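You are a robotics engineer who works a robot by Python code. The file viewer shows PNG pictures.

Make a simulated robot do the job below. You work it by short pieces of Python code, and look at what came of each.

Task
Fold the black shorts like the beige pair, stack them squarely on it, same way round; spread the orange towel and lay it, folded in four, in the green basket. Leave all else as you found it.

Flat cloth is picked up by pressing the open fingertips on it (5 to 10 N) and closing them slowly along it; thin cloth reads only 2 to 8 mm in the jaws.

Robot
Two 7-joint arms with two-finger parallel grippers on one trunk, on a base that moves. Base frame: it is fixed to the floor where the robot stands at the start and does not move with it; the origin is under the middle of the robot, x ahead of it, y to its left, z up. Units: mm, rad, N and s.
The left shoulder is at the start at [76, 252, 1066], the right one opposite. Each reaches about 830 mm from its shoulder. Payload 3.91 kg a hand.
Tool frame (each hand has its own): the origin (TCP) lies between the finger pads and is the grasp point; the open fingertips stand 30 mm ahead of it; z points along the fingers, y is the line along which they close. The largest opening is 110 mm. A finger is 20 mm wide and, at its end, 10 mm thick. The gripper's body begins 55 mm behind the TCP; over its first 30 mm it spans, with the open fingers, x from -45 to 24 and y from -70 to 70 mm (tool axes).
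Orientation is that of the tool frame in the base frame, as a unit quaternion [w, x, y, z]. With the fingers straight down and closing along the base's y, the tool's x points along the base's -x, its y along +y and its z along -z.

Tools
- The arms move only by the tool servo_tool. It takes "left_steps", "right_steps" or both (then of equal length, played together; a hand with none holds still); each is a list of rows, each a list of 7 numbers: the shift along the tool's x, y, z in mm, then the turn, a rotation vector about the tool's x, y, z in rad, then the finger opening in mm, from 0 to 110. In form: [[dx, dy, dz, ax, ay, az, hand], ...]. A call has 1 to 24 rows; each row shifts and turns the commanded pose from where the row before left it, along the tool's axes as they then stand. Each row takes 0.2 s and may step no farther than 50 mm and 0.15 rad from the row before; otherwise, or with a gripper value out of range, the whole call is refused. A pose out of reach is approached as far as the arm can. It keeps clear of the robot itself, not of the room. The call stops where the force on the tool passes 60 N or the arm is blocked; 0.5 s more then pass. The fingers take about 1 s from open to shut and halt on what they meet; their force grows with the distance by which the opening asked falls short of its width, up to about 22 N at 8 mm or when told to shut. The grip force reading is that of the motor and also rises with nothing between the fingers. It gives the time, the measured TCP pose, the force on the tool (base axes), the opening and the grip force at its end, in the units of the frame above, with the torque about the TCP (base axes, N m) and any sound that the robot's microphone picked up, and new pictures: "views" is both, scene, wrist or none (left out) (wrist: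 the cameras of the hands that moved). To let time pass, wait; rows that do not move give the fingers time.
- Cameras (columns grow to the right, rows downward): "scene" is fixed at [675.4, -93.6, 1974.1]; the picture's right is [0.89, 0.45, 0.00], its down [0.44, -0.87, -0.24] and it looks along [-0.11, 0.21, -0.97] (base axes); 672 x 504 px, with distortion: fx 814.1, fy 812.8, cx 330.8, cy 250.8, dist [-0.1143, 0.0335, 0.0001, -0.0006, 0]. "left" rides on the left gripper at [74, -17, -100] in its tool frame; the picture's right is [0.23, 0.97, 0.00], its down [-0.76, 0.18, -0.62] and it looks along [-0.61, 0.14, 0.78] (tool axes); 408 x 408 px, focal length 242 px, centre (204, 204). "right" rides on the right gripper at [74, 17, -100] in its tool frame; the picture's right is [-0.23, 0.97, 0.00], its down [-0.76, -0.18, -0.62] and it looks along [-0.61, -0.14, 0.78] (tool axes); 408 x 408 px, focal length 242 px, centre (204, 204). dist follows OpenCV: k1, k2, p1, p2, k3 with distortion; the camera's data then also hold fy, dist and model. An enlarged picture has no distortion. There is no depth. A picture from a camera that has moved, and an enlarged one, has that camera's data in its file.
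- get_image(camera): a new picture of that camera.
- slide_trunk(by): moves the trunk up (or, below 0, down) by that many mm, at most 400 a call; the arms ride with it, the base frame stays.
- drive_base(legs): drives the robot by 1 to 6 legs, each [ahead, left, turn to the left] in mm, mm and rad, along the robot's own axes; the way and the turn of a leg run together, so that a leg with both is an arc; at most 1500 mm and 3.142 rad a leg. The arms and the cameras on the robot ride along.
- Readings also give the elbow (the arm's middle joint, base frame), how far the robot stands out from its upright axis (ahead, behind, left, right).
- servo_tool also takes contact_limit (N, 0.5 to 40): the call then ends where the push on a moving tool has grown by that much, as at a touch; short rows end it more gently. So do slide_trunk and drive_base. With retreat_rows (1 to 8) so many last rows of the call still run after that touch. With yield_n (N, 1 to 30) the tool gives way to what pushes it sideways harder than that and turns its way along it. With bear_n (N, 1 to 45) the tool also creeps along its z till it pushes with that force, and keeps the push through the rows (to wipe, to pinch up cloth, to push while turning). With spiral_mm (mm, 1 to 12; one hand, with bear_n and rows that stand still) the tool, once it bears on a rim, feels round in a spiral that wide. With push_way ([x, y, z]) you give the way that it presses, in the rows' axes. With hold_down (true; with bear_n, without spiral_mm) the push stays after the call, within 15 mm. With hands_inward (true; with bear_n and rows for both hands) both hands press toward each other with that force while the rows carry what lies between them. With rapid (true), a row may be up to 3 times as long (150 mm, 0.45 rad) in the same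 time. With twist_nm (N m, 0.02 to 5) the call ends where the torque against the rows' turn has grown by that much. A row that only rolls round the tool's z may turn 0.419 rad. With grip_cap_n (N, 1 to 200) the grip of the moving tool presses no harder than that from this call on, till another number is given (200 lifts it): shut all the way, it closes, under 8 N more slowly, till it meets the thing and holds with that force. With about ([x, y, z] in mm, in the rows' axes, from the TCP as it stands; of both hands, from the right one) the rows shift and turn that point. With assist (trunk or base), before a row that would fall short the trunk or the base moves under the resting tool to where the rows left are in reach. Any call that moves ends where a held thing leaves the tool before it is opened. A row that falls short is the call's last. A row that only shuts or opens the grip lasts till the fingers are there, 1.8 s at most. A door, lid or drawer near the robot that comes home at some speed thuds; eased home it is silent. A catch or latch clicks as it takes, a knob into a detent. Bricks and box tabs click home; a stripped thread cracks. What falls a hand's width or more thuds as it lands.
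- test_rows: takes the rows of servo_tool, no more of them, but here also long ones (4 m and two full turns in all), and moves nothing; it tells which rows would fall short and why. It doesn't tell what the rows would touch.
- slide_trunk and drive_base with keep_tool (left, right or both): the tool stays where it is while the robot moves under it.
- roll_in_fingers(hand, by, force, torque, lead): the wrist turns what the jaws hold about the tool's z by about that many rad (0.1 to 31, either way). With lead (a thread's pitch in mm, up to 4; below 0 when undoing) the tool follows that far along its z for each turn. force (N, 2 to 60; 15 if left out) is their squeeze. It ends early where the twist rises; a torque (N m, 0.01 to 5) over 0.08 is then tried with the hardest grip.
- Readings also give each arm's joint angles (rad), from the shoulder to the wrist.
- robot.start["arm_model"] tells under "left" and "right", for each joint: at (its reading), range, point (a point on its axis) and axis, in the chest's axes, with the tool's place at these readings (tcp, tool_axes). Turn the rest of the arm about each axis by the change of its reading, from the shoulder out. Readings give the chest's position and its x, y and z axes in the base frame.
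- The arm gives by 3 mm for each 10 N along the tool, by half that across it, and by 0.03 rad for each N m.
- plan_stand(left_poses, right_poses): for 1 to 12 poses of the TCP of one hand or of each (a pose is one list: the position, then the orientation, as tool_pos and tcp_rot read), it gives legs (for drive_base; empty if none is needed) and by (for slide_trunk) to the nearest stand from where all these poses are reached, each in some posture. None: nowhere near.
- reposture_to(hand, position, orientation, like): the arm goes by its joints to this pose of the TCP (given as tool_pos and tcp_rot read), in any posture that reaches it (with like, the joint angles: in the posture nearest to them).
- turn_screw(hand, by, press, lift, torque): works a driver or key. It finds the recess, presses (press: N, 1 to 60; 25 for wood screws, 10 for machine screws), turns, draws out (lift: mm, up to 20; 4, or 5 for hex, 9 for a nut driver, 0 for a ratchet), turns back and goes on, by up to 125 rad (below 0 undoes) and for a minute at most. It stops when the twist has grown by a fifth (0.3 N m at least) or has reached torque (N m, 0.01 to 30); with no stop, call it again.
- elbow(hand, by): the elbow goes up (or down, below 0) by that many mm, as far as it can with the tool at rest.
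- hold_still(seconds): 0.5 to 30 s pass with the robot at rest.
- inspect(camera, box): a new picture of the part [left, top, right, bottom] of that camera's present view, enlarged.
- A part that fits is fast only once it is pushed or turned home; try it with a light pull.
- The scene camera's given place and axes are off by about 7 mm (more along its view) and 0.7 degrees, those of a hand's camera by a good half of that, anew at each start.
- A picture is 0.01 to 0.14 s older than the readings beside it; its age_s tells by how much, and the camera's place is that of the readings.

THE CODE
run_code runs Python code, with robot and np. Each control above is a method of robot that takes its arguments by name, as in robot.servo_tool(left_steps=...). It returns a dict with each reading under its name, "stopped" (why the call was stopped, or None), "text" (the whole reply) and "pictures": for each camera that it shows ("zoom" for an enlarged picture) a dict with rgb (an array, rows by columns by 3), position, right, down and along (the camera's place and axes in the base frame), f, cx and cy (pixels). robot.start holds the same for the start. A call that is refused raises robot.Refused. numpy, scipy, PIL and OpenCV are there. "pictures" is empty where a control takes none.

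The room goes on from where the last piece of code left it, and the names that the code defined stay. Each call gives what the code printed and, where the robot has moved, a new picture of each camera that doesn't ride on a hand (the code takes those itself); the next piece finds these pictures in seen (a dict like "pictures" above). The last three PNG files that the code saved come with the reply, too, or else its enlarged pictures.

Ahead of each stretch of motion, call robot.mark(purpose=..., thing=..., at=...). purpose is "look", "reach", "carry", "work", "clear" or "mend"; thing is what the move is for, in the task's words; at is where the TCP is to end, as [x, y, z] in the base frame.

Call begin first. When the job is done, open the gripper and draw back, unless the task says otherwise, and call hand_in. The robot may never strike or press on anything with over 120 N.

Request:
begin()

```text
The code runs in /workdir/runs/start0.
clock: 0.0
left_tool_pos: [416.9, 360.8, 947.5]
left_tcp_rot: [0.0, 0.002, 1.0, -0.004]
left_force: [0.0, 0.0, 0.0]
left_torque: [0.0, 0.0, 0.0]
left_grip_width: 110.0
left_grip_force: 0.0
left_joint angles: [2.313, 1.307, -1.543, 2.124, 1.726, -1.712, 0.826]
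left_elbow: [190.2, 566.0, 1087.9]
right_tool_pos: [294.8, -43.3, 958.1]
right_tcp_rot: [-0.003, 0.002, 1.0, -0.001]
right_force: [0.0, 0.0, 0.0]
right_torque: [0.0, 0.0, 0.0]
right_grip_width: 110.0
right_grip_force: 0.1
right_joint angles: [2.251, 0.33, -1.372, 2.311, 1.824, -1.667, 2.009]
right_elbow: [398.0, -331.9, 1110.9]
trunk travel left (down, up): [-329.0, 185.0]
robot x, y, heading: [-0.1, 1.7, 0.003]
stands out: [470.0, 310.0, 630.0, 400.0]
chest position: [59.7, -0.0, 1076.2]
chest axes: [[0.8478, 0.0, -0.5304], [0.0, 1.0, 0.0], [0.5304, 0.0, 0.8478]]
at 0 s; pictures: scene
```

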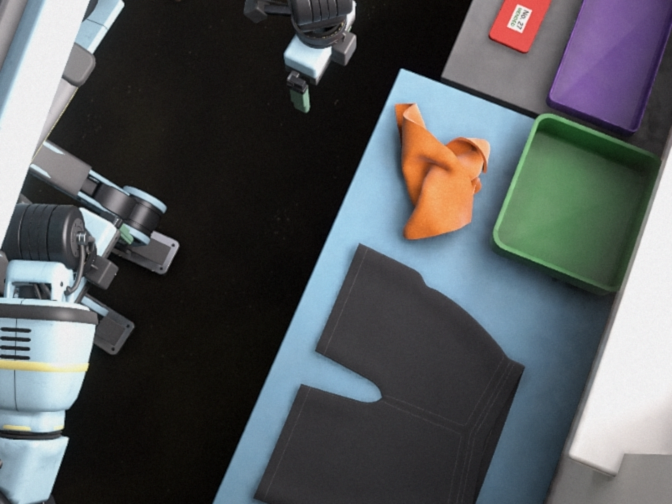

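```python
import numpy as np, json
from PIL import Image
print(robot.start.keys())
for k,v in robot.start.items():
    if k not in('pictures','text'): print(k,v)
print(robot.start['text'])
for c in ['scene','left','right']:
    r=robot.get_image(camera=c)
    p=r['pictures'][c]
    print(c,{k:v for k,v in p.items() if k!='rgb'})
    im=Image.fromarray(p['rgb']); im=im.resize((im.width*2,im.height*2),Image.LANCZOS); im.save(f'{c}0.png')
```

```text
dict_keys(['stopped', 'text', 'clock', 'left_tool_pos', 'left_tcp_rot', 'left_force', 'left_torque', 'left_grip_width', 'left_grip_force', 'left_joint angles', 'left_elbow', 'right_tool_pos', 'right_tcp_rot', 'right_force', 'right_torque', 'right_grip_width', 'right_grip_force', 'right_joint angles', 'right_elbow', 'trunk travel left (down, up)', 'robot x, y, heading', 'stands out', 'chest position', 'chest axes', 'pictures', 'arm_model'])
stopped None
clock 0.0
left_tool_pos [416.9, 360.8, 947.5]
left_tcp_rot [0.0, 0.002, 1.0, -0.004]
left_force [0.0, 0.0, 0.0]
left_torque [0.0, 0.0, 0.0]
left_grip_width 110.0
left_grip_force 0.0
left_joint angles [2.313, 1.307, -1.543, 2.124, 1.726, -1.712, 0.826]
left_elbow [190.2, 566.0, 1087.9]
right_tool_pos [294.8, -43.3, 958.1]
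right_tcp_rot [-0.003, 0.002, 1.0, -0.001]
right_force [0.0, 0.0, 0.0]
right_torque [0.0, 0.0, 0.0]
right_grip_width 110.0
right_grip_force 0.1
right_joint angles [2.251, 0.33, -1.372, 2.311, 1.824, -1.667, 2.009]
right_elbow [398.0, -331.9, 1110.9]
trunk travel left (down, up) [-329.0, 185.0]
robot x, y, heading [-0.1, 1.7, 0.003]
stands out [470.0, 310.0, 630.0, 400.0]
chest position [59.7, -0.0, 1076.2]
chest axes [[0.8478, 0.0, -0.5304], [0.0, 1.0, 0.0], [0.5304, 0.0, 0.8478]]
arm_model {'left': {'at': [2.31256, 1.30778, -1.54252, 2.12337, 1.72613, -1.71252, 0.82502], 'range': [[-1.15192, 2.96706], [-0.40143, 2.56563], [-2.56563, 2.56563], [0.03491, 2.51327], [-2.86234, 2.86234], [-2.00713, 2.00713], [-3.00197, 3.00197]], 'point': [[20.0, 182.0, 0.0], [20.0, 252.0, 0.0], [39.1, 348.4, 17.5], [104.6, 565.6, 78.6], [168.4, 514.5, 141.0], [270.5, 362.4, 241.4], [299.7, 361.9, 194.7]], 'axis': [[0.0, -1.0, 0.0], [-0.6755, 0.0, 0.7373], [-0.1917, -0.9656, -0.1757], [0.6955, -0.0074, -0.7185], [-0.4888, 0.7281, -0.4806], [-0.628, -0.676, -0.3855], [-0.5305, 0.0093, 0.8476]], 'slides': [False, False, False, False, False, False, False], 'tcp': [371.3, 360.7, 80.3], 'tool_axes': [[-0.8477, 0.0034, -0.5305], [0.0078, 1.0, -0.0061], [0.5305, -0.0093, -0.8476]]}, 'right': {'at': [2.25217, 0.33039, -1.372, 2.31099, 1.82439, -1.66609, 2.00852], 'range': [[-1.15192, 2.96706], [-0.40143, 2.56563], [-2.56563, 2.56563], [0.03491, 2.51327], [-2.86234, 2.86234], [-2.00713, 2.00713], [-3.00197, 3.00197]], 'point': [[20.0, -182.0, 0.0], [20.0, -252.0, 0.0], [93.4, -284.4, 59.5], [268.2, -332.1, 208.9], [247.1, -231.7, 215.4], [162.5, -43.0, 186.0], [191.4, -43.1, 139.2]], 'axis': [[0.0, -1.0, 0.0], [0.6299, 0.0, -0.7767], [0.7347, -0.3243, 0.5958], [-0.6672, -0.1868, 0.7211], [-0.405, 0.9034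, -0.1407], [0.7725, 0.4204, 0.4759], [0.5254, -0.0023, -0.8508]], 'slides': [False, False, False, False, False, False, False], 'tcp': [262.4, -43.5, 24.4], 'tool_axes': [[-0.8508, 0.0039, -0.5254], [0.0045, 1.0, 0.0], [0.5254, -0.0023, -0.8508]]}}
clock: 0.0
left_tool_pos: [416.9, 360.8, 947.5]
left_tcp_rot: [0.0, 0.002, 1.0, -0.004]
left_force: [0.0, 0.0, 0.0]
left_torque: [0.0, 0.0, 0.0]
left_grip_width: 110.0
left_grip_force: 0.0
left_joint angles: [2.313, 1.307, -1.543, 2.124, 1.726, -1.712, 0.826]
left_elbow: [190.2, 566.0, 1087.9]
right_tool_pos: [294.8, -43.3, 958.1]
right_tcp_rot: [-0.003, 0.002, 1.0, -0.001]
right_force: [0.0, 0.0, 0.0]
right_torque: [0.0, 0.0, 0.0]
right_grip_width: 110.0
right_grip_force: 0.1
right_joint angles: [2.251, 0.33, -1.372, 2.311, 1.824, -1.667, 2.009]
right_elbow: [398.0, -331.9, 1110.9]
trunk travel left (down, up): [-329.0, 185.0]
robot x, y, heading: [-0.1, 1.7, 0.003]
stands out: [470.0, 310.0, 630.0, 400.0]
chest position: [59.7, -0.0, 1076.2]
chest axes: [[0.8478, 0.0, -0.5304], [0.0, 1.0, 0.0], [0.5304, 0.0, 0.8478]]
scene {'position': array([ 675.4,  -93.6, 1974.1]), 'right': array([0.8911, 0.4537, 0.    ]), 'down': array([ 0.4406, -0.8653, -0.2389]), 'along': array([-0.1084,  0.2129, -0.971 ]), 'f': 814.1, 'cx': 330.8, 'cy': 250.8, 'fy': 812.8, 'dist': array([-1.143e-01,  3.350e-02,  1.000e-04, -6.000e-04,  0.000e+00]), 'model': 'radial', 'age_s': 0.018}
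left {'position': array([ 343.8,  345.2, 1046.9]), 'right': array([-0.2238,  0.9746, -0.0106]), 'down': array([0.7619, 0.1818, 0.6217]), 'along': array([ 0.6078,  0.131 , -0.7832]), 'f': 242.0, 'cx': 204.0, 'cy': 204.0, 'age_s': 0.015}
right {'position': array([ 222.8,  -26.6, 1058.3]), 'right': array([ 0.2312,  0.9729, -0.0048]), 'down': array([ 0.7642, -0.1786,  0.6197]), 'along': array([ 0.6021, -0.147 , -0.7848]), 'f': 242.0, 'cx': 204.0, 'cy': 204.0, 'age_s': 0.033}
at 0 s; pictures: scene0.png, left0.png, right0.png
```

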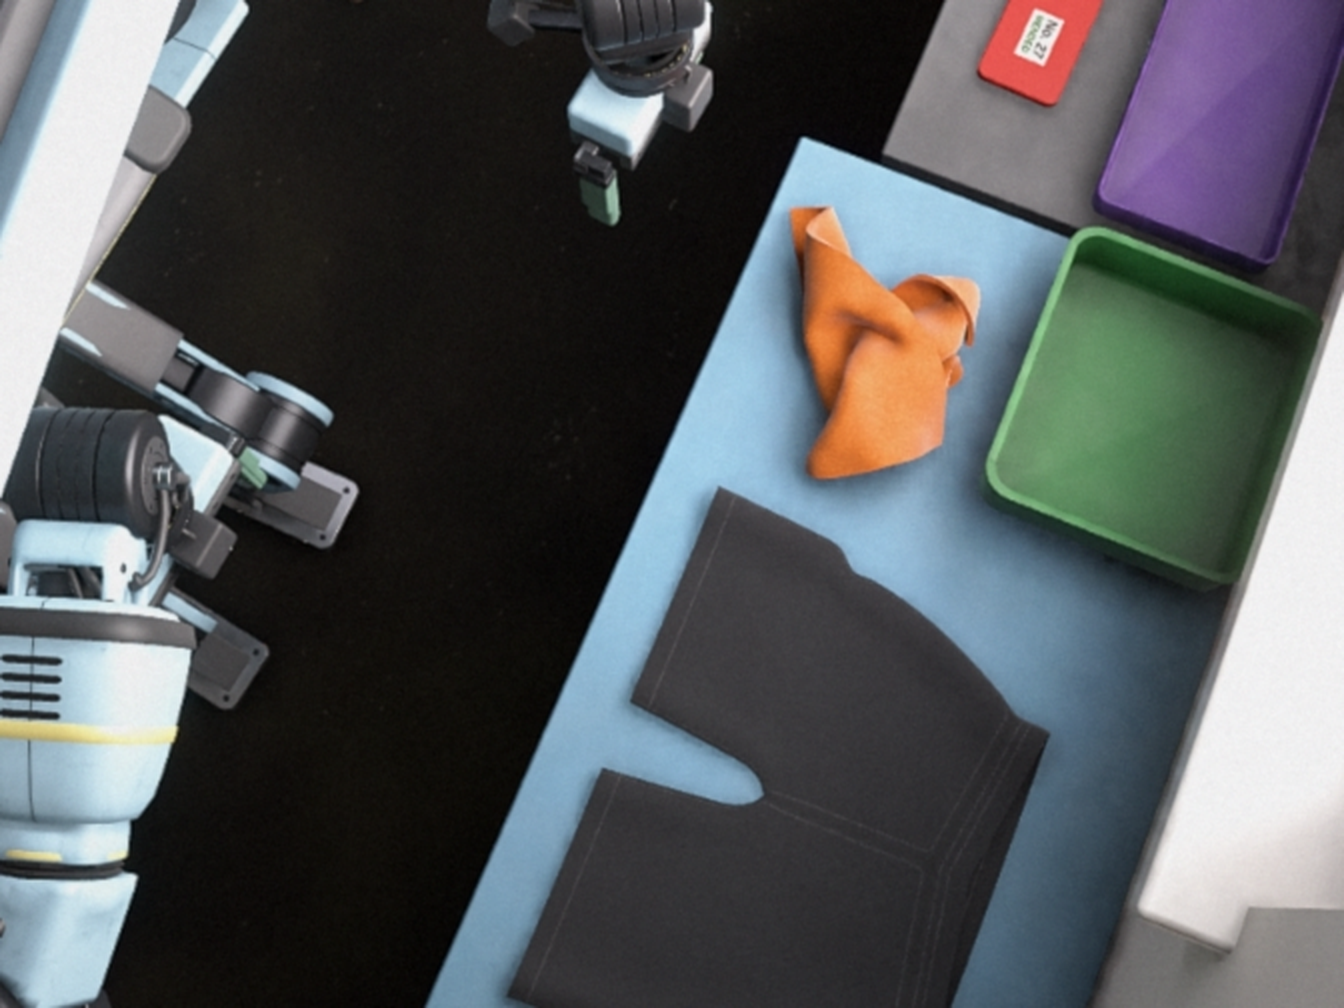

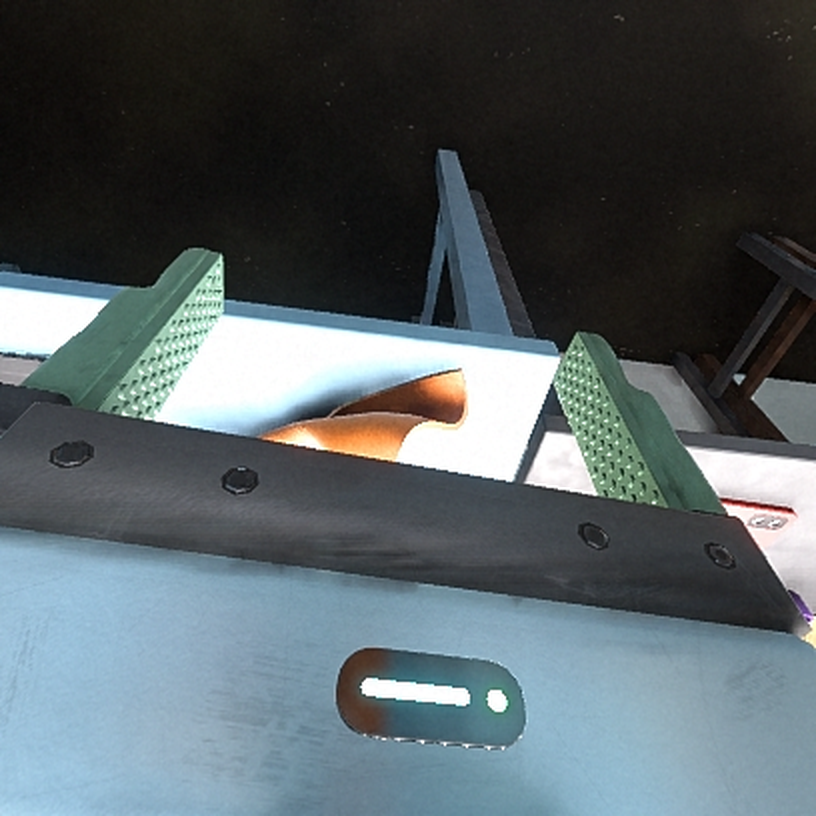

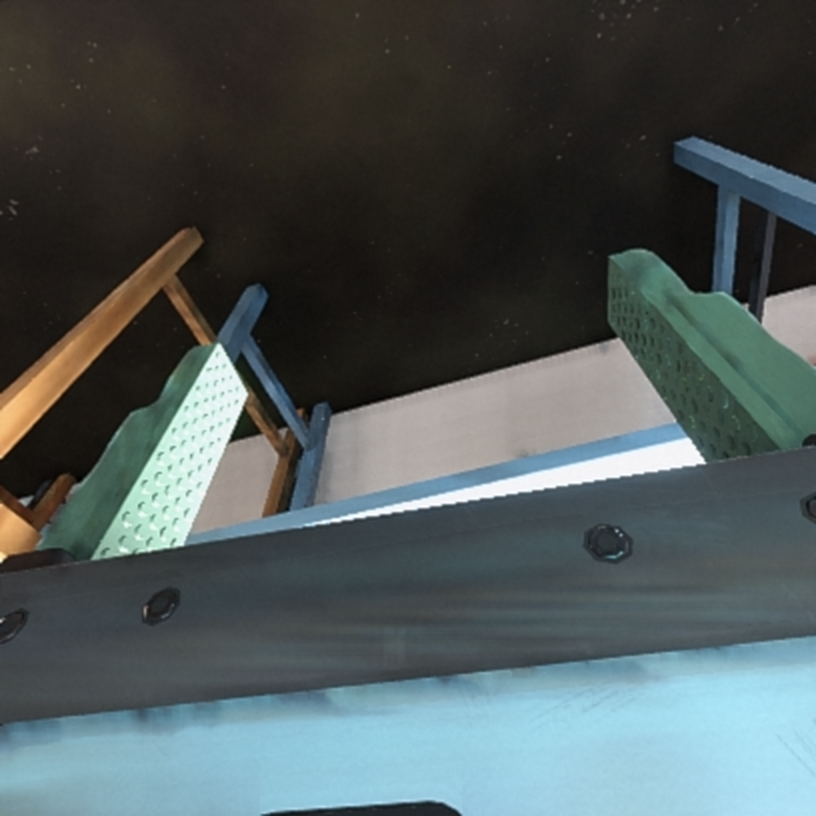

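```python
import cv2
from scipy.spatial.transform import Rotation as Rot
def ray(p,u,v):
    if 'dist' in p and p.get('dist') is not None:
        K=np.array([[p['f'],0,p['cx']],[0,p.get('fy',p['f']),p['cy']],[0,0,1]])
        x,y=cv2.undistortPoints(np.array([[[u,v]]],float),K,np.array(p['dist'],float))[0,0]
    else:
        x=(u-p['cx'])/p['f']; y=(v-p['cy'])/p.get('fy',p['f'])
    d=x*np.array(p['right'])+y*np.array(p['down'])+np.array(p['along'])
    return np.array(p['position'],float),d/np.linalg.norm(d)
def onz(p,u,v,z):
    o,d=ray(p,u,v); return o+d*(z-o[2])/d[2]
def proj(p,X):
    X=np.atleast_2d(np.array(X,float))-np.array(p['position'])
    c=np.stack([X@p['right'],X@p['down'],X@p['along']],1)
    x=c[:,0]/c[:,2]; y=c[:,1]/c[:,2]
    if 'dist' in p and p.get('dist') is not None:
        k1,k2,p1,p2,k3=p['dist']; r2=x*x+y*y; f=1+k1*r2+k2*r2*r2+k3*r2**3
        x,y=x*f+2*p1*x*y+p2*(r2+2*x*x), y*f+p1*(r2+2*y*y)+2*p2*x*y
    uv=np.stack([p['f']*x+p['cx'],p.get('fy',p['f'])*y+p['cy']],1)
    uv[c[:,2]<=0]=-1e4
    return uv
def tri(rs):
    A=np.zeros((3,3));b=np.zeros(3)
    for o,d in rs:
        M=np.eye(3)-np.outer(d,d);A+=M;b+=M@o
    X=np.linalg.solve(A,b)
    return X,[np.linalg.norm(np.cross(X-o,d)) for o,d in rs]
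def img(c): return robot.get_image(camera=c)['pictures'][c]
def save(p,name,s=2):
    im=Image.fromarray(p['rgb']); im=im.resize((int(im.width*s),int(im.height*s)),Image.LANCZOS); im.save(name)
S0=img('scene');L0=img('left');R0=img('right')
print(tri([ray(S0,401.5,68.5),ray(L0,279,177)]))
print(tri([ray(S0,396,104.5),ray(L0,231,185)]))
for b in ([380,50,520,155],):
    z=robot.inspect(camera='scene',box=b)['pictures']['zoom']; print({k:v for k,v in z.items() if k!='rgb'},z['rgb'].shape); save(z,'z1.png',1)
z=robot.inspect(camera='left',box=[180,130,320,270])['pictures']['zoom']; save(z,'z2.png',1);print({k:v for k,v in z.items() if k!='rgb'},z['rgb'].shape)
```

```text
(array([502.4322499 , 496.01006739, 750.74621203]), [np.float64(7.1878871353097376), np.float64(7.187887135309646)])
(array([522.89383834, 427.80180974, 766.14194183]), [np.float64(6.582446859795299), np.float64(6.582446859795377)])
{'position': array([ 675.4,  -93.6, 1974.1]), 'right': array([0.8911, 0.4537, 0.    ]), 'down': array([ 0.4406, -0.8653, -0.2389]), 'along': array([-0.1084,  0.2129, -0.971 ]), 'f': 3821.3, 'cx': -230.2, 'cy': 956.9, 'age_s': 0.018} (506, 672, 3)
{'position': array([ 343.8,  345.2, 1046.9]), 'right': array([-0.2238,  0.9746, -0.0106]), 'down': array([0.7619, 0.1818, 0.6217]), 'along': array([ 0.6078,  0.131 , -0.7832]), 'f': 705.3, 'cx': 69.9, 'cy': 215.7, 'age_s': 0.015} (408, 408, 3)
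at 0 s; pictures: z1.png, z2.png
```

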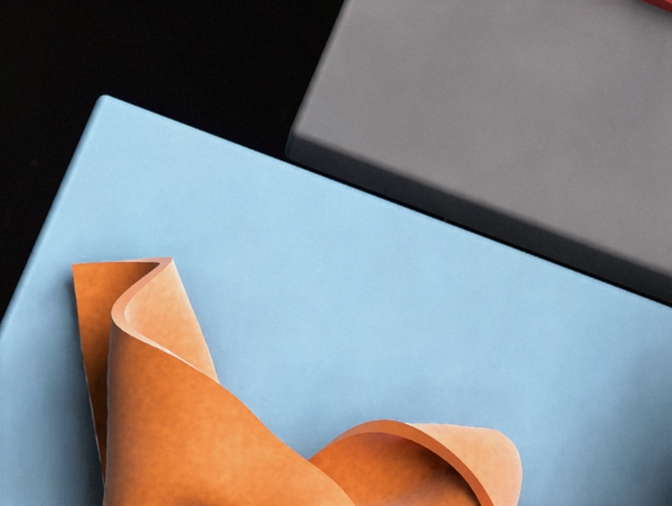

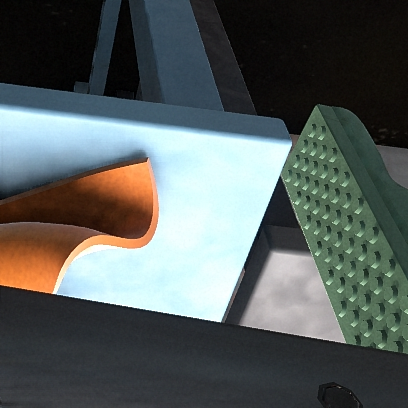

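```python
from PIL import ImageDraw
def ortho(p,name,z=750,xr=(400,1200),yr=(-500,700),s=1.0,grid=50,gain=1.0,gamma=1.0,ret=False):
    # picture: up = +x, left = +y
    xs=np.arange(xr[1],xr[0],-1/s); ys=np.arange(yr[1],yr[0],-1/s)
    Y,X=np.meshgrid(ys,xs)
    P=np.stack([X.ravel(),Y.ravel(),np.full(X.size,z)],1)
    uv=proj(p,P).astype(np.float32)
    out=cv2.remap(p['rgb'],uv[:,0].reshape(X.shape),uv[:,1].reshape(X.shape),cv2.INTER_CUBIC)
    out=(np.clip((out/255.*gain),0,1)**gamma*255).astype(np.uint8)
    if ret: return out
    im=Image.fromarray(out); d=ImageDraw.Draw(im,'RGBA')
    if grid:
        for x in range(int(np.ceil(xr[0]/grid))*grid,int(xr[1])+1,grid):
            v=(xr[1]-x)*s; d.line([(0,v),(im.width,v)],fill=(255,255,0,90 if x%100==0 else 40)); d.text((2,v-11),str(x),fill=(255,255,0,255))
        for y in range(int(np.ceil(yr[0]/grid))*grid,int(yr[1])+1,grid):
            u=(yr[1]-y)*s; d.line([(u,0),(u,im.height)],fill=(255,255,0,90 if y%100==0 else 40)); d.text((u+2,2),str(y),fill=(255,255,0,255))
    im.save(name)
ortho(S0,'o.png',gamma=0.7)
z=robot.inspect(camera='scene',box=[370,90,520,250])['pictures']['zoom']; save(z,'z1.png',1.6)
z=robot.inspect(camera='scene',box=[240,230,560,504])['pictures']['zoom']; z['rgb']=(np.clip(z['rgb']/255*1.8,0,1)*255).astype(np.uint8); save(z,'z2.png',1.6)
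```

```text
at 0 s; pictures: o.png, z1.png, z2.png
```

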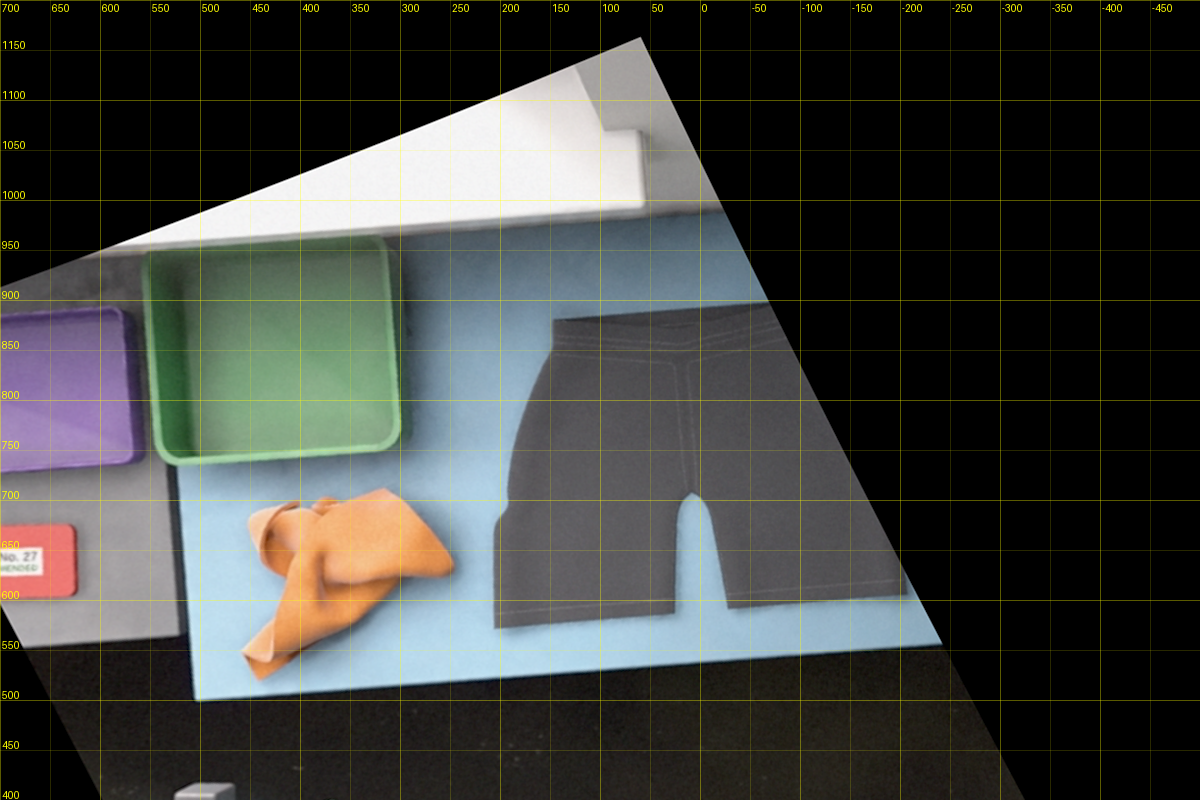

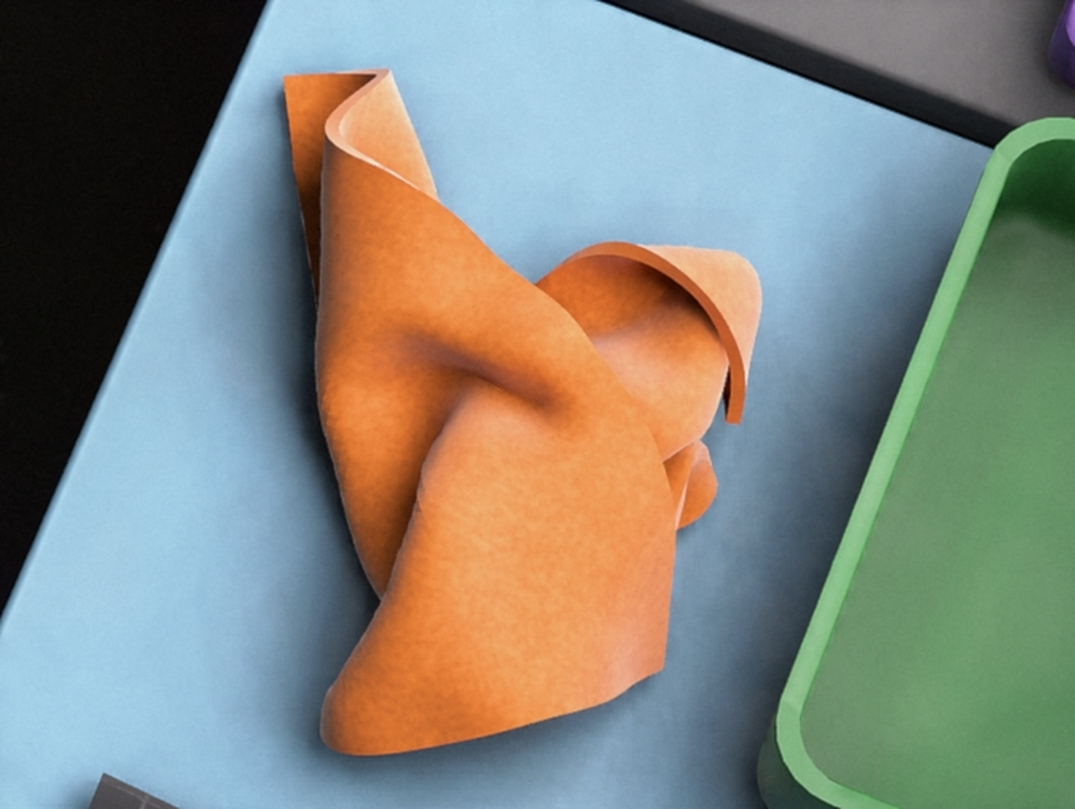

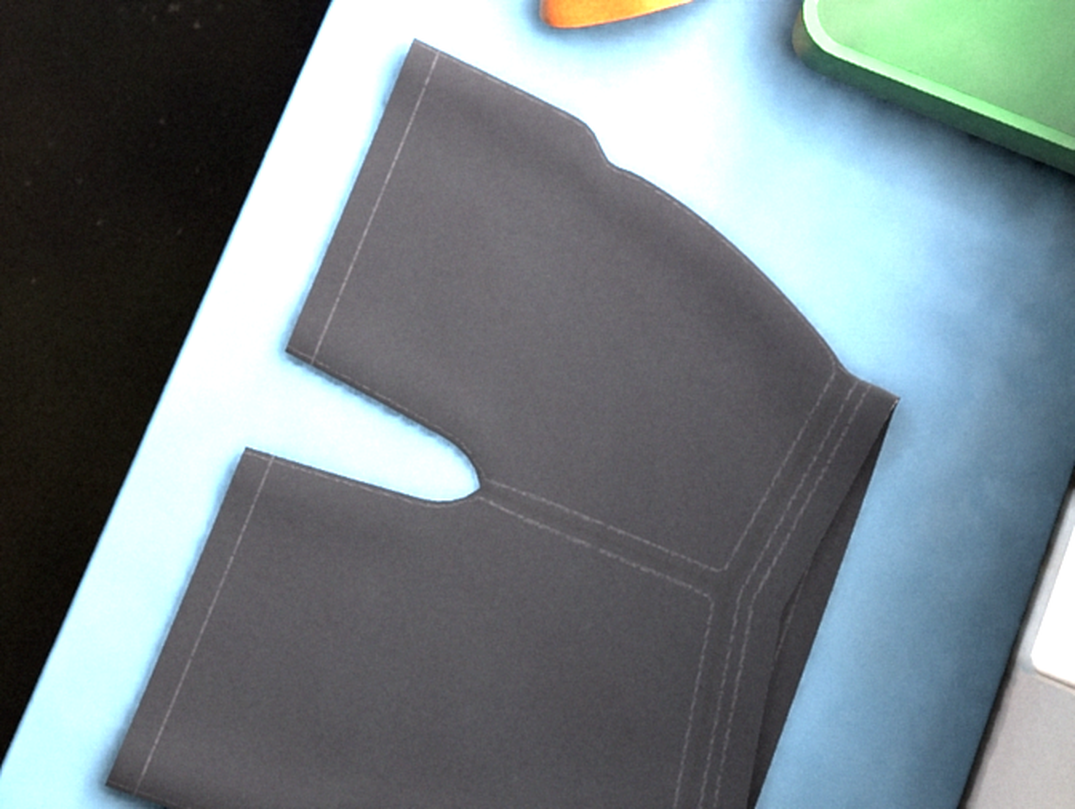

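```python
import time
for n,(u,v) in dict(bluefootR=(255,292),bluefootRback=(322,410),woodfoot=(190,235),bluefootL=(682,152),wall1=(330,410),wall2=(600,343)).items():
    print(n,onz(R0,u/2,v/2,20).round())
print('edge',onz(R0,305/2,523/2,750).round(),onz(R0,690/2,437/2,750).round())
print('footL',onz(L0,447/2,152/2,20).round())
def q2R(q): return Rot.from_quat([q[1],q[2],q[3],q[0]]).as_matrix()
def R2q(R):
    q=Rot.from_matrix(R).as_quat(); return [float(q[3]),float(q[0]),float(q[1]),float(q[2])]
RD=np.diag([-1.,1,-1])
def Rz(a): return Rot.from_euler('z',a,degrees=True).as_matrix()
def Ry(a): return Rot.from_euler('y',a,degrees=True).as_matrix()
def Rx(a): return Rot.from_euler('x',a,degrees=True).as_matrix()
def ori(yaw=0,pitch=0,roll=0):
    # pitch>0: fingers lean forward (along yawed +x); roll>0: fingers lean to yawed +y
    return Rz(yaw)@Ry(-pitch)@Rx(roll)@RD
ST={}
def upd(r):
    for h in('left','right'):
        if h+'_tool_pos' in r:
            ST[h]=(np.array(r[h+'_tool_pos'],float),q2R(r[h+'_tcp_rot']))
    ST['r']=r
    return r
upd(robot.start); GR={'left':110.,'right':110.}
def brief(r):
    print('t',r.get('clock'),'stopped',r['stopped'])
    for h in('left','right'):
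        if h+'_tool_pos' in r:
            R=q2R(r[h+'_tcp_rot'])
            print(' ',h,r[h+'_tool_pos'],'z',R[:,2].round(2),'y',R[:,1].round(2),'F',r[h+'_force'],'w',r[h+'_grip_width'],'gf',r[h+'_grip_force'],'elb',r.get(h+'_elbow'),'q',r.get(h+'_joint angles'))
    ex=[l for l in r['text'].split('\n') if not l.startswith(('left_','right_','clock','chest axes'))]
    print('  ',' | '.join(ex))
def poses2rows(h,poses,start=None):
    p,R=start if start is not None else ST[h]; rows=[]
    for (p2,R2,g) in poses:
        d=R.T@(np.array(p2,float)-p); a=Rot.from_matrix(R.T@R2).as_rotvec()
        rows.append([float(x) for x in (*d,*a,g)]); p,R=np.array(p2,float),R2
    return rows
def seg(a,b,n):
    (p,R,g),(p2,R2,g2)=a,b; rv=Rot.from_matrix(R.T@R2).as_rotvec()
    return [(np.array(p,float)+(np.array(p2,float)-p)*k/n,R@Rot.from_rotvec(rv*k/n).as_matrix(),g+(g2-g)*k/n) for k in range(1,n+1)]
def nseg(a,b,v,w):
    return max(1,int(np.ceil(np.linalg.norm(np.array(b[0],float)-a[0])/v)),int(np.ceil(Rot.from_matrix(a[1].T@b[1]).magnitude()/w)))
def cur(h): return (ST[h][0].copy(),ST[h][1].copy(),GR[h])
def plan(left=None,right=None,v=45,w=0.14):
    W={h:x for h,x in(('left',left),('right',right)) if x}
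    out={h:[] for h in W}; last={h:cur(h) for h in W}
    for i in range(max(len(x) for x in W.values())):
        tg={}
        for h in W:
            t=W[h][i] if i<len(W[h]) else last[h]
            tg[h]=(np.array(t[0],float),t[1] if t[1] is not None else last[h][1],t[2] if t[2] is not None else last[h][2])
        vi=v[i] if isinstance(v,(list,tuple)) else v
        n=max(nseg(last[h],tg[h],vi,w) for h in W)
        for h in W: out[h]+=seg(last[h],tg[h],n); last[h]=tg[h]
    return out
def run(P,test=False,quiet=False,**kw):
    rows={h+'_steps':poses2rows(h,P[h]) for h in P}
    n=len(next(iter(rows.values())))
    if test:
        if n>24:
            k=int(np.ceil(n/24)); idx=sorted(set(list(range(k-1,n,k))+[n-1]))
            rows={h+'_steps':poses2rows(h,[P[h][i] for i in idx]) for h in P}
        r=robot.test_rows(**rows); print(n,'rows:',r['text']); return r
    nc=int(np.ceil(n/24)); per=int(np.ceil(n/nc))
    for i in range(0,n,per):
        r=upd(robot.servo_tool(**{k:v[i:i+per] for k,v in rows.items()},**kw))
        for h in P: GR[h]=P[h][min(i+per,n)-1][2]
        if r['stopped']: break
    if not quiet: brief(r)
    return r
def pose(p,R): return [float(x) for x in p]+R2q(R)
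r=robot.plan_stand(left_poses=[pose([870,130,780],ori()),pose([600,190,780],ori())],right_poses=[pose([890,-130,780],ori()),pose([620,-190,780],ori())]); print(r['text'])
r=robot.plan_stand(left_poses=[pose([870,130,780],ori()),pose([600,190,780],ori()),pose([890,-130,780],ori()),pose([620,-190,780],ori())]); print(r['text'])
run(plan(right=[([480,-230,1080],ori(-25,15),110)]),test=True)
```

```text
bluefootR [ 608. -485.   20.]
bluefootRback [ 972. -453.   20.]
woodfoot [ 455. -566.   20.]
bluefootL [529. 437.  20.]
wall1 [ 977. -431.   20.]
wall2 [928. 287.  20.]
edge [ 579. -219.  750.] [544. 141. 750.]
footL [516. 450.  20.]
legs: [[375.0, 0.0, 0.0]]
by: 100.0
legs: [[300.0, -225.0, 0.0], [0.0, 0.0, -0.262]]
by: 0.0
7 rows: every row is in reach
at 0 s; pictures: scene
```

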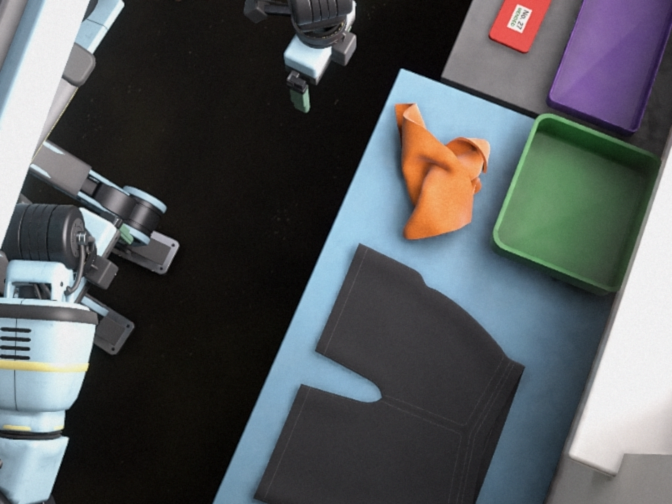

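```python
robot.mark(purpose='look',thing='beige pair of shorts',at=[480,-230,1080])
r=run(plan(right=[([480,-230,1080],ori(-20,15),110)]))
R1=img('right'); save(R1,'r1.png',2.4)
ortho(R1,'o.png',xr=(450,1100),yr=(-900,200))
```

```text
t 2.0 stopped None
  left [416.9, 361.0, 947.4] z [-0.   -0.01 -1.  ] y [ 0.    1.   -0.01] F [0.2, 0.1, 0.1] w 110.0 gf 0.0 elb [190.1, 565.8, 1086.9] q [2.314, 1.307, -1.541, 2.124, 1.726, -1.714, 0.826]
  right [479.7, -230.5, 1080.1] z [ 0.24 -0.09 -0.97] y [ 0.34  0.94 -0.  ] F [0.0, 0.0, -0.2] w 110.0 gf 0.0 elb [305.1, -475.0, 1162.1] q [2.513, 0.822, -1.415, 1.946, 1.716, -1.854, 1.478]
   right joints allow a turn about the tool's z of: [1.571, -4.363] | trunk travel left (down, up): [-329.0, 185.0] | robot x, y, heading: [-0.1, 1.7, 0.003] | stands out: [520.0, 310.0, 630.0, 540.0] | chest position: [59.8, 0.3, 1075.9]
at 2 s; pictures: scene, r1.png, o.png
```

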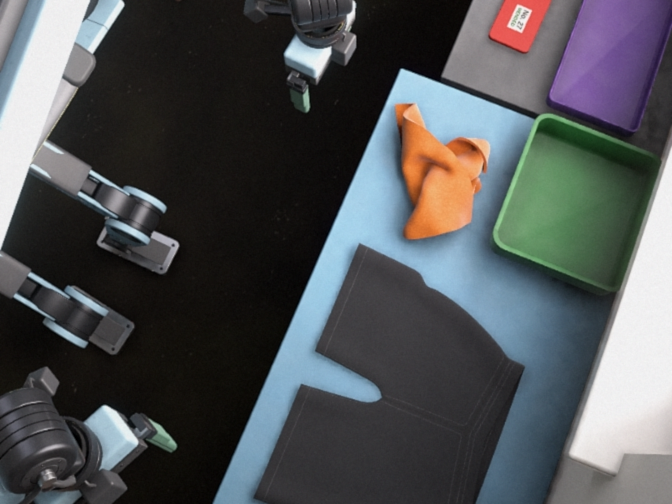

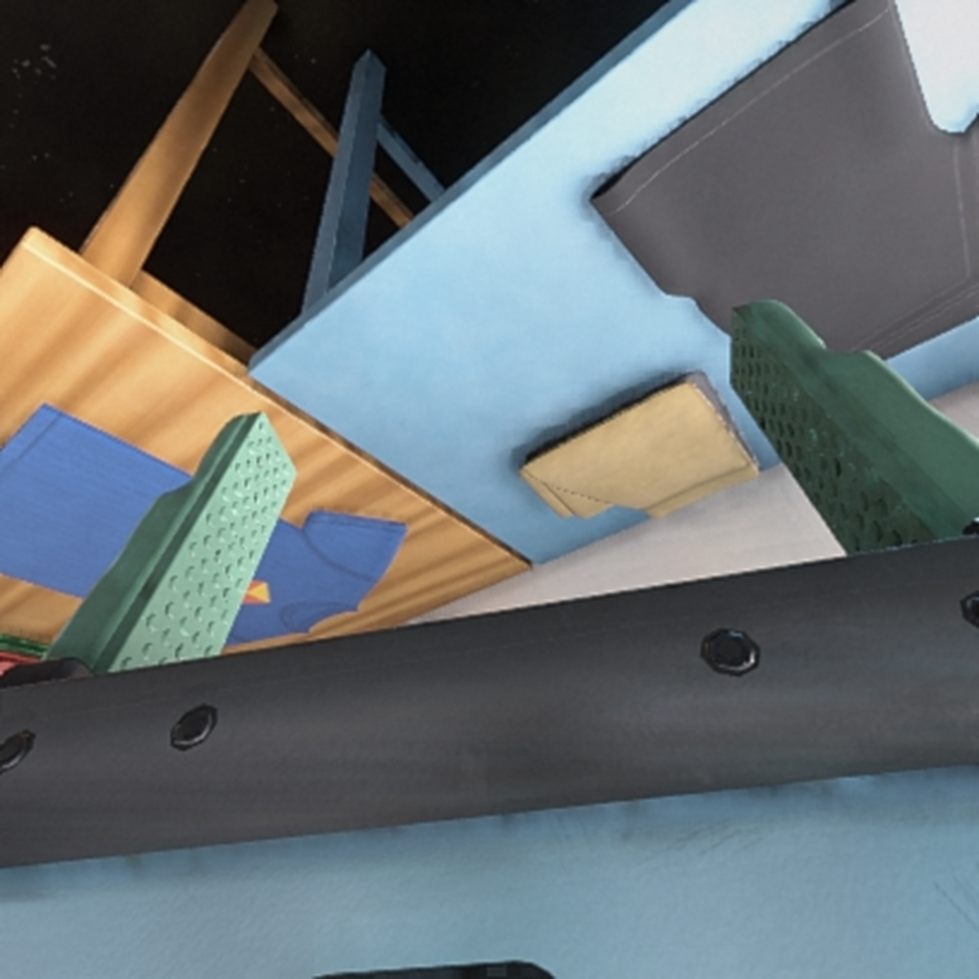

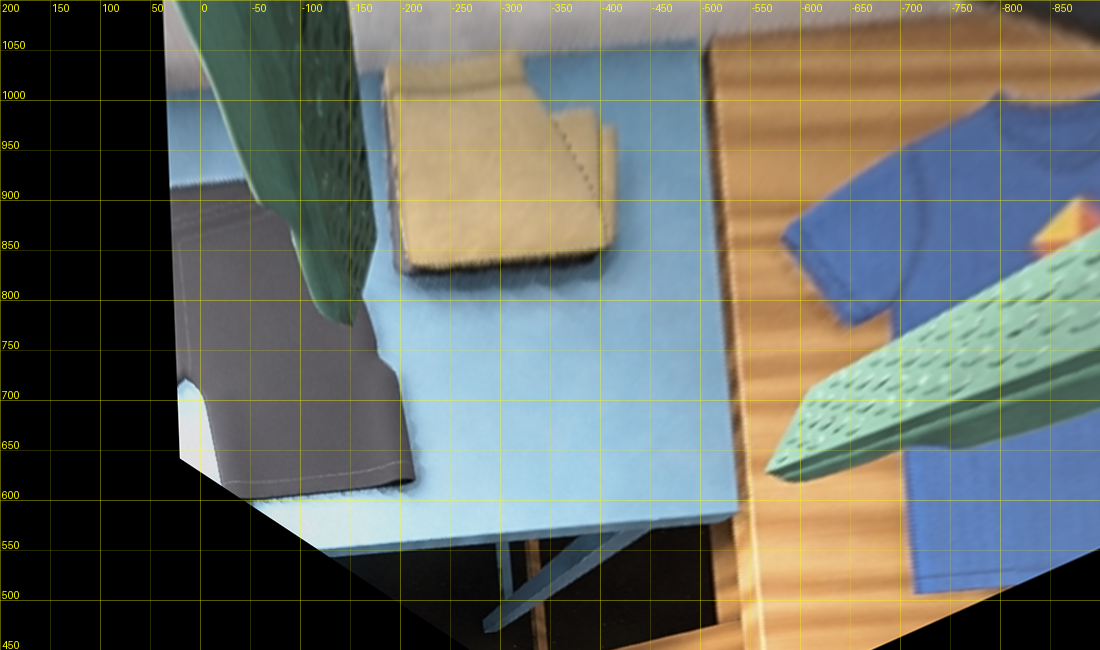

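```python
def zoom(c,box,name,s=2.4,gain=1.0):
    z=robot.inspect(camera=c,box=box)['pictures']['zoom']
    zz=dict(z); zz['rgb']=(np.clip(z['rgb']/255*gain,0,1)*255).astype(np.uint8); save(zz,name,s); return z
Z1=zoom('right',[208,125,325,242],'z1.png')
Z2=zoom('right',[208,160,278,230],'z2.png')
Z3=zoom('right',[258,145,328,215],'z3.png')
```

```text
at 2 s; pictures: z1.png, z2.png, z3.png
```

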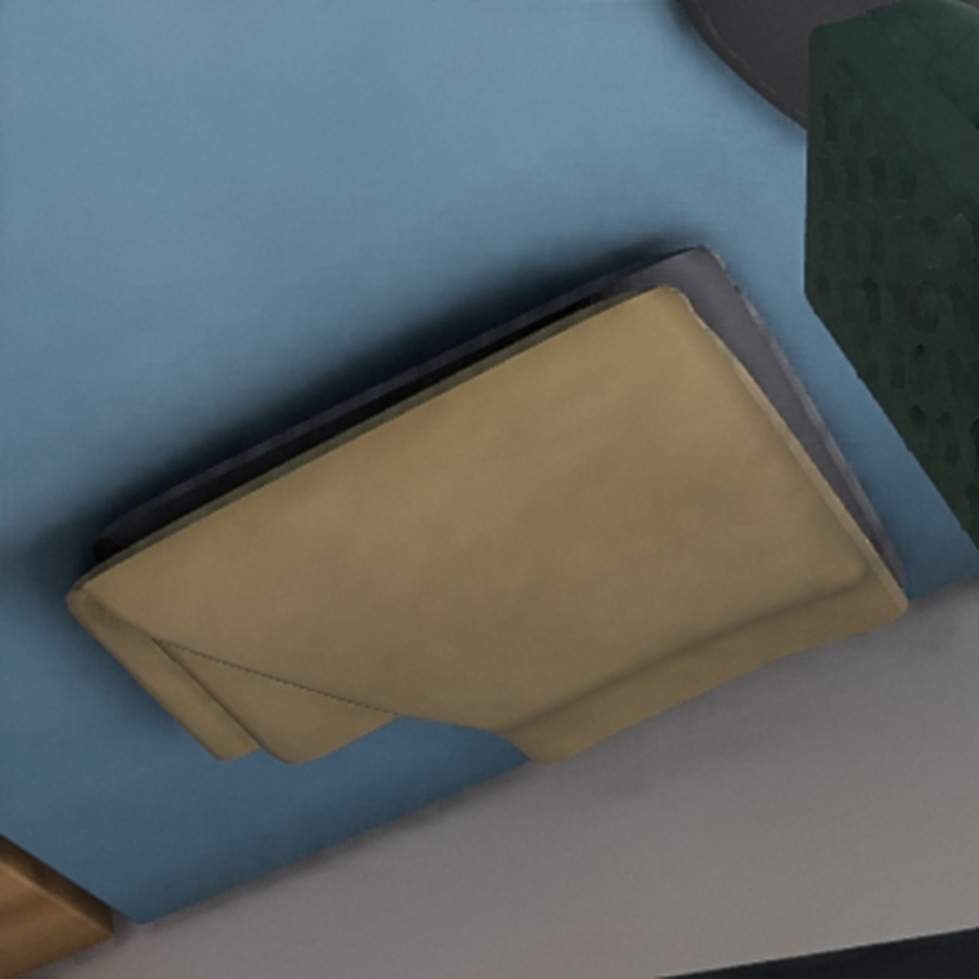

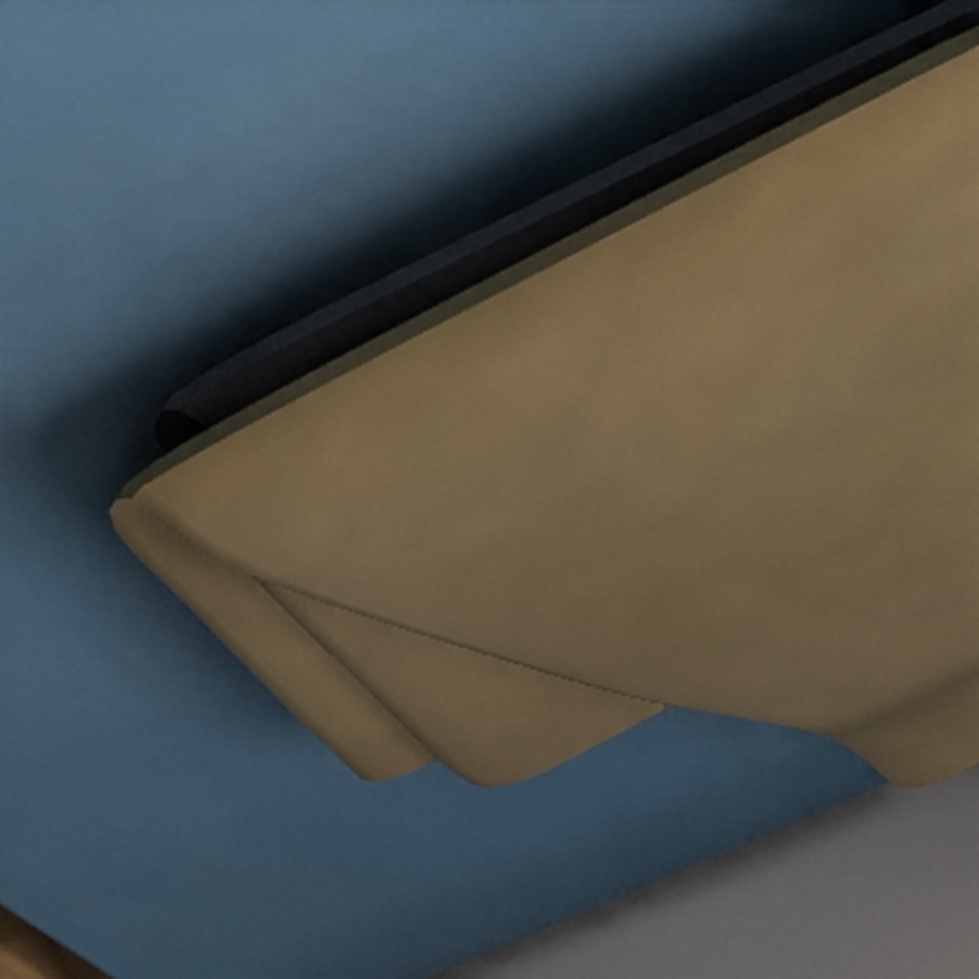

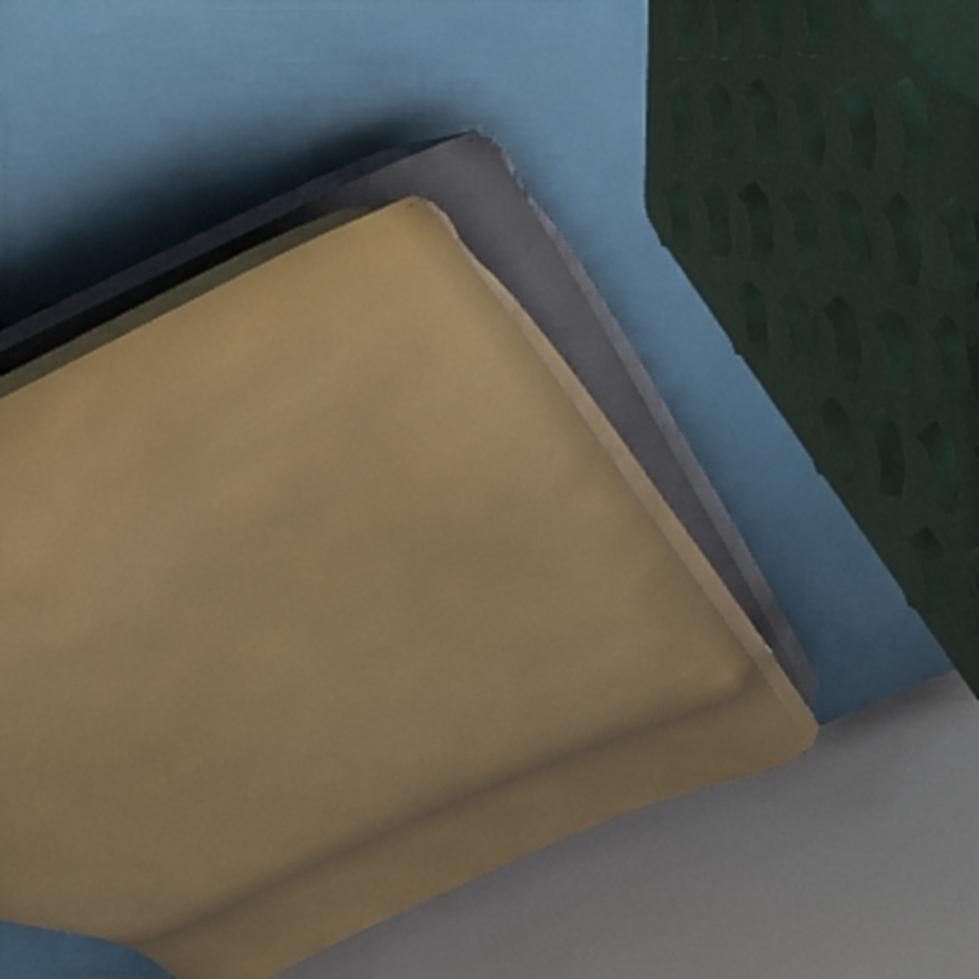

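```python
Z4=zoom('right',[235,20,335,120],'z1.png',gain=2.0)
Z5=zoom('scene',[440,350,552,434],'z2.png',s=1.6,gain=2.5)
Z6=zoom('scene',[335,230,447,314],'z3.png',s=1.6,gain=2.0)
print(R1['position'])
for n,(u,v) in dict(footL=(178,243),footL2=(163,274),footR=(134,325),footR2=(114,354)).items(): print(n,onz(seen['scene'] if 'scene' in seen else S0,u,v,20).round())
print(tri([ray(S0,381.5,398),ray(R1,950/2.4,132/2.4)]), tri([ray(S0,254.5,497),ray(R1,592/2.4,201/2.4)]))
```

```text
[ 395.4 -182.  1157.8]
footL [110. 180.  20.]
footL2 [115.  95.  20.]
footR [115. -49.  20.]
footR2 [ 107. -133.   20.]
(array([709.2039845 ,   5.05613409, 759.50906978]), [np.float64(2.0237060508219757), np.float64(2.0237060508219)]) (array([ 609.04223503, -207.12439862,  774.7242129 ]), [np.float64(4.222334880542126), np.float64(4.22233488054223)])
at 2 s; pictures: z1.png, z2.png, z3.png
```

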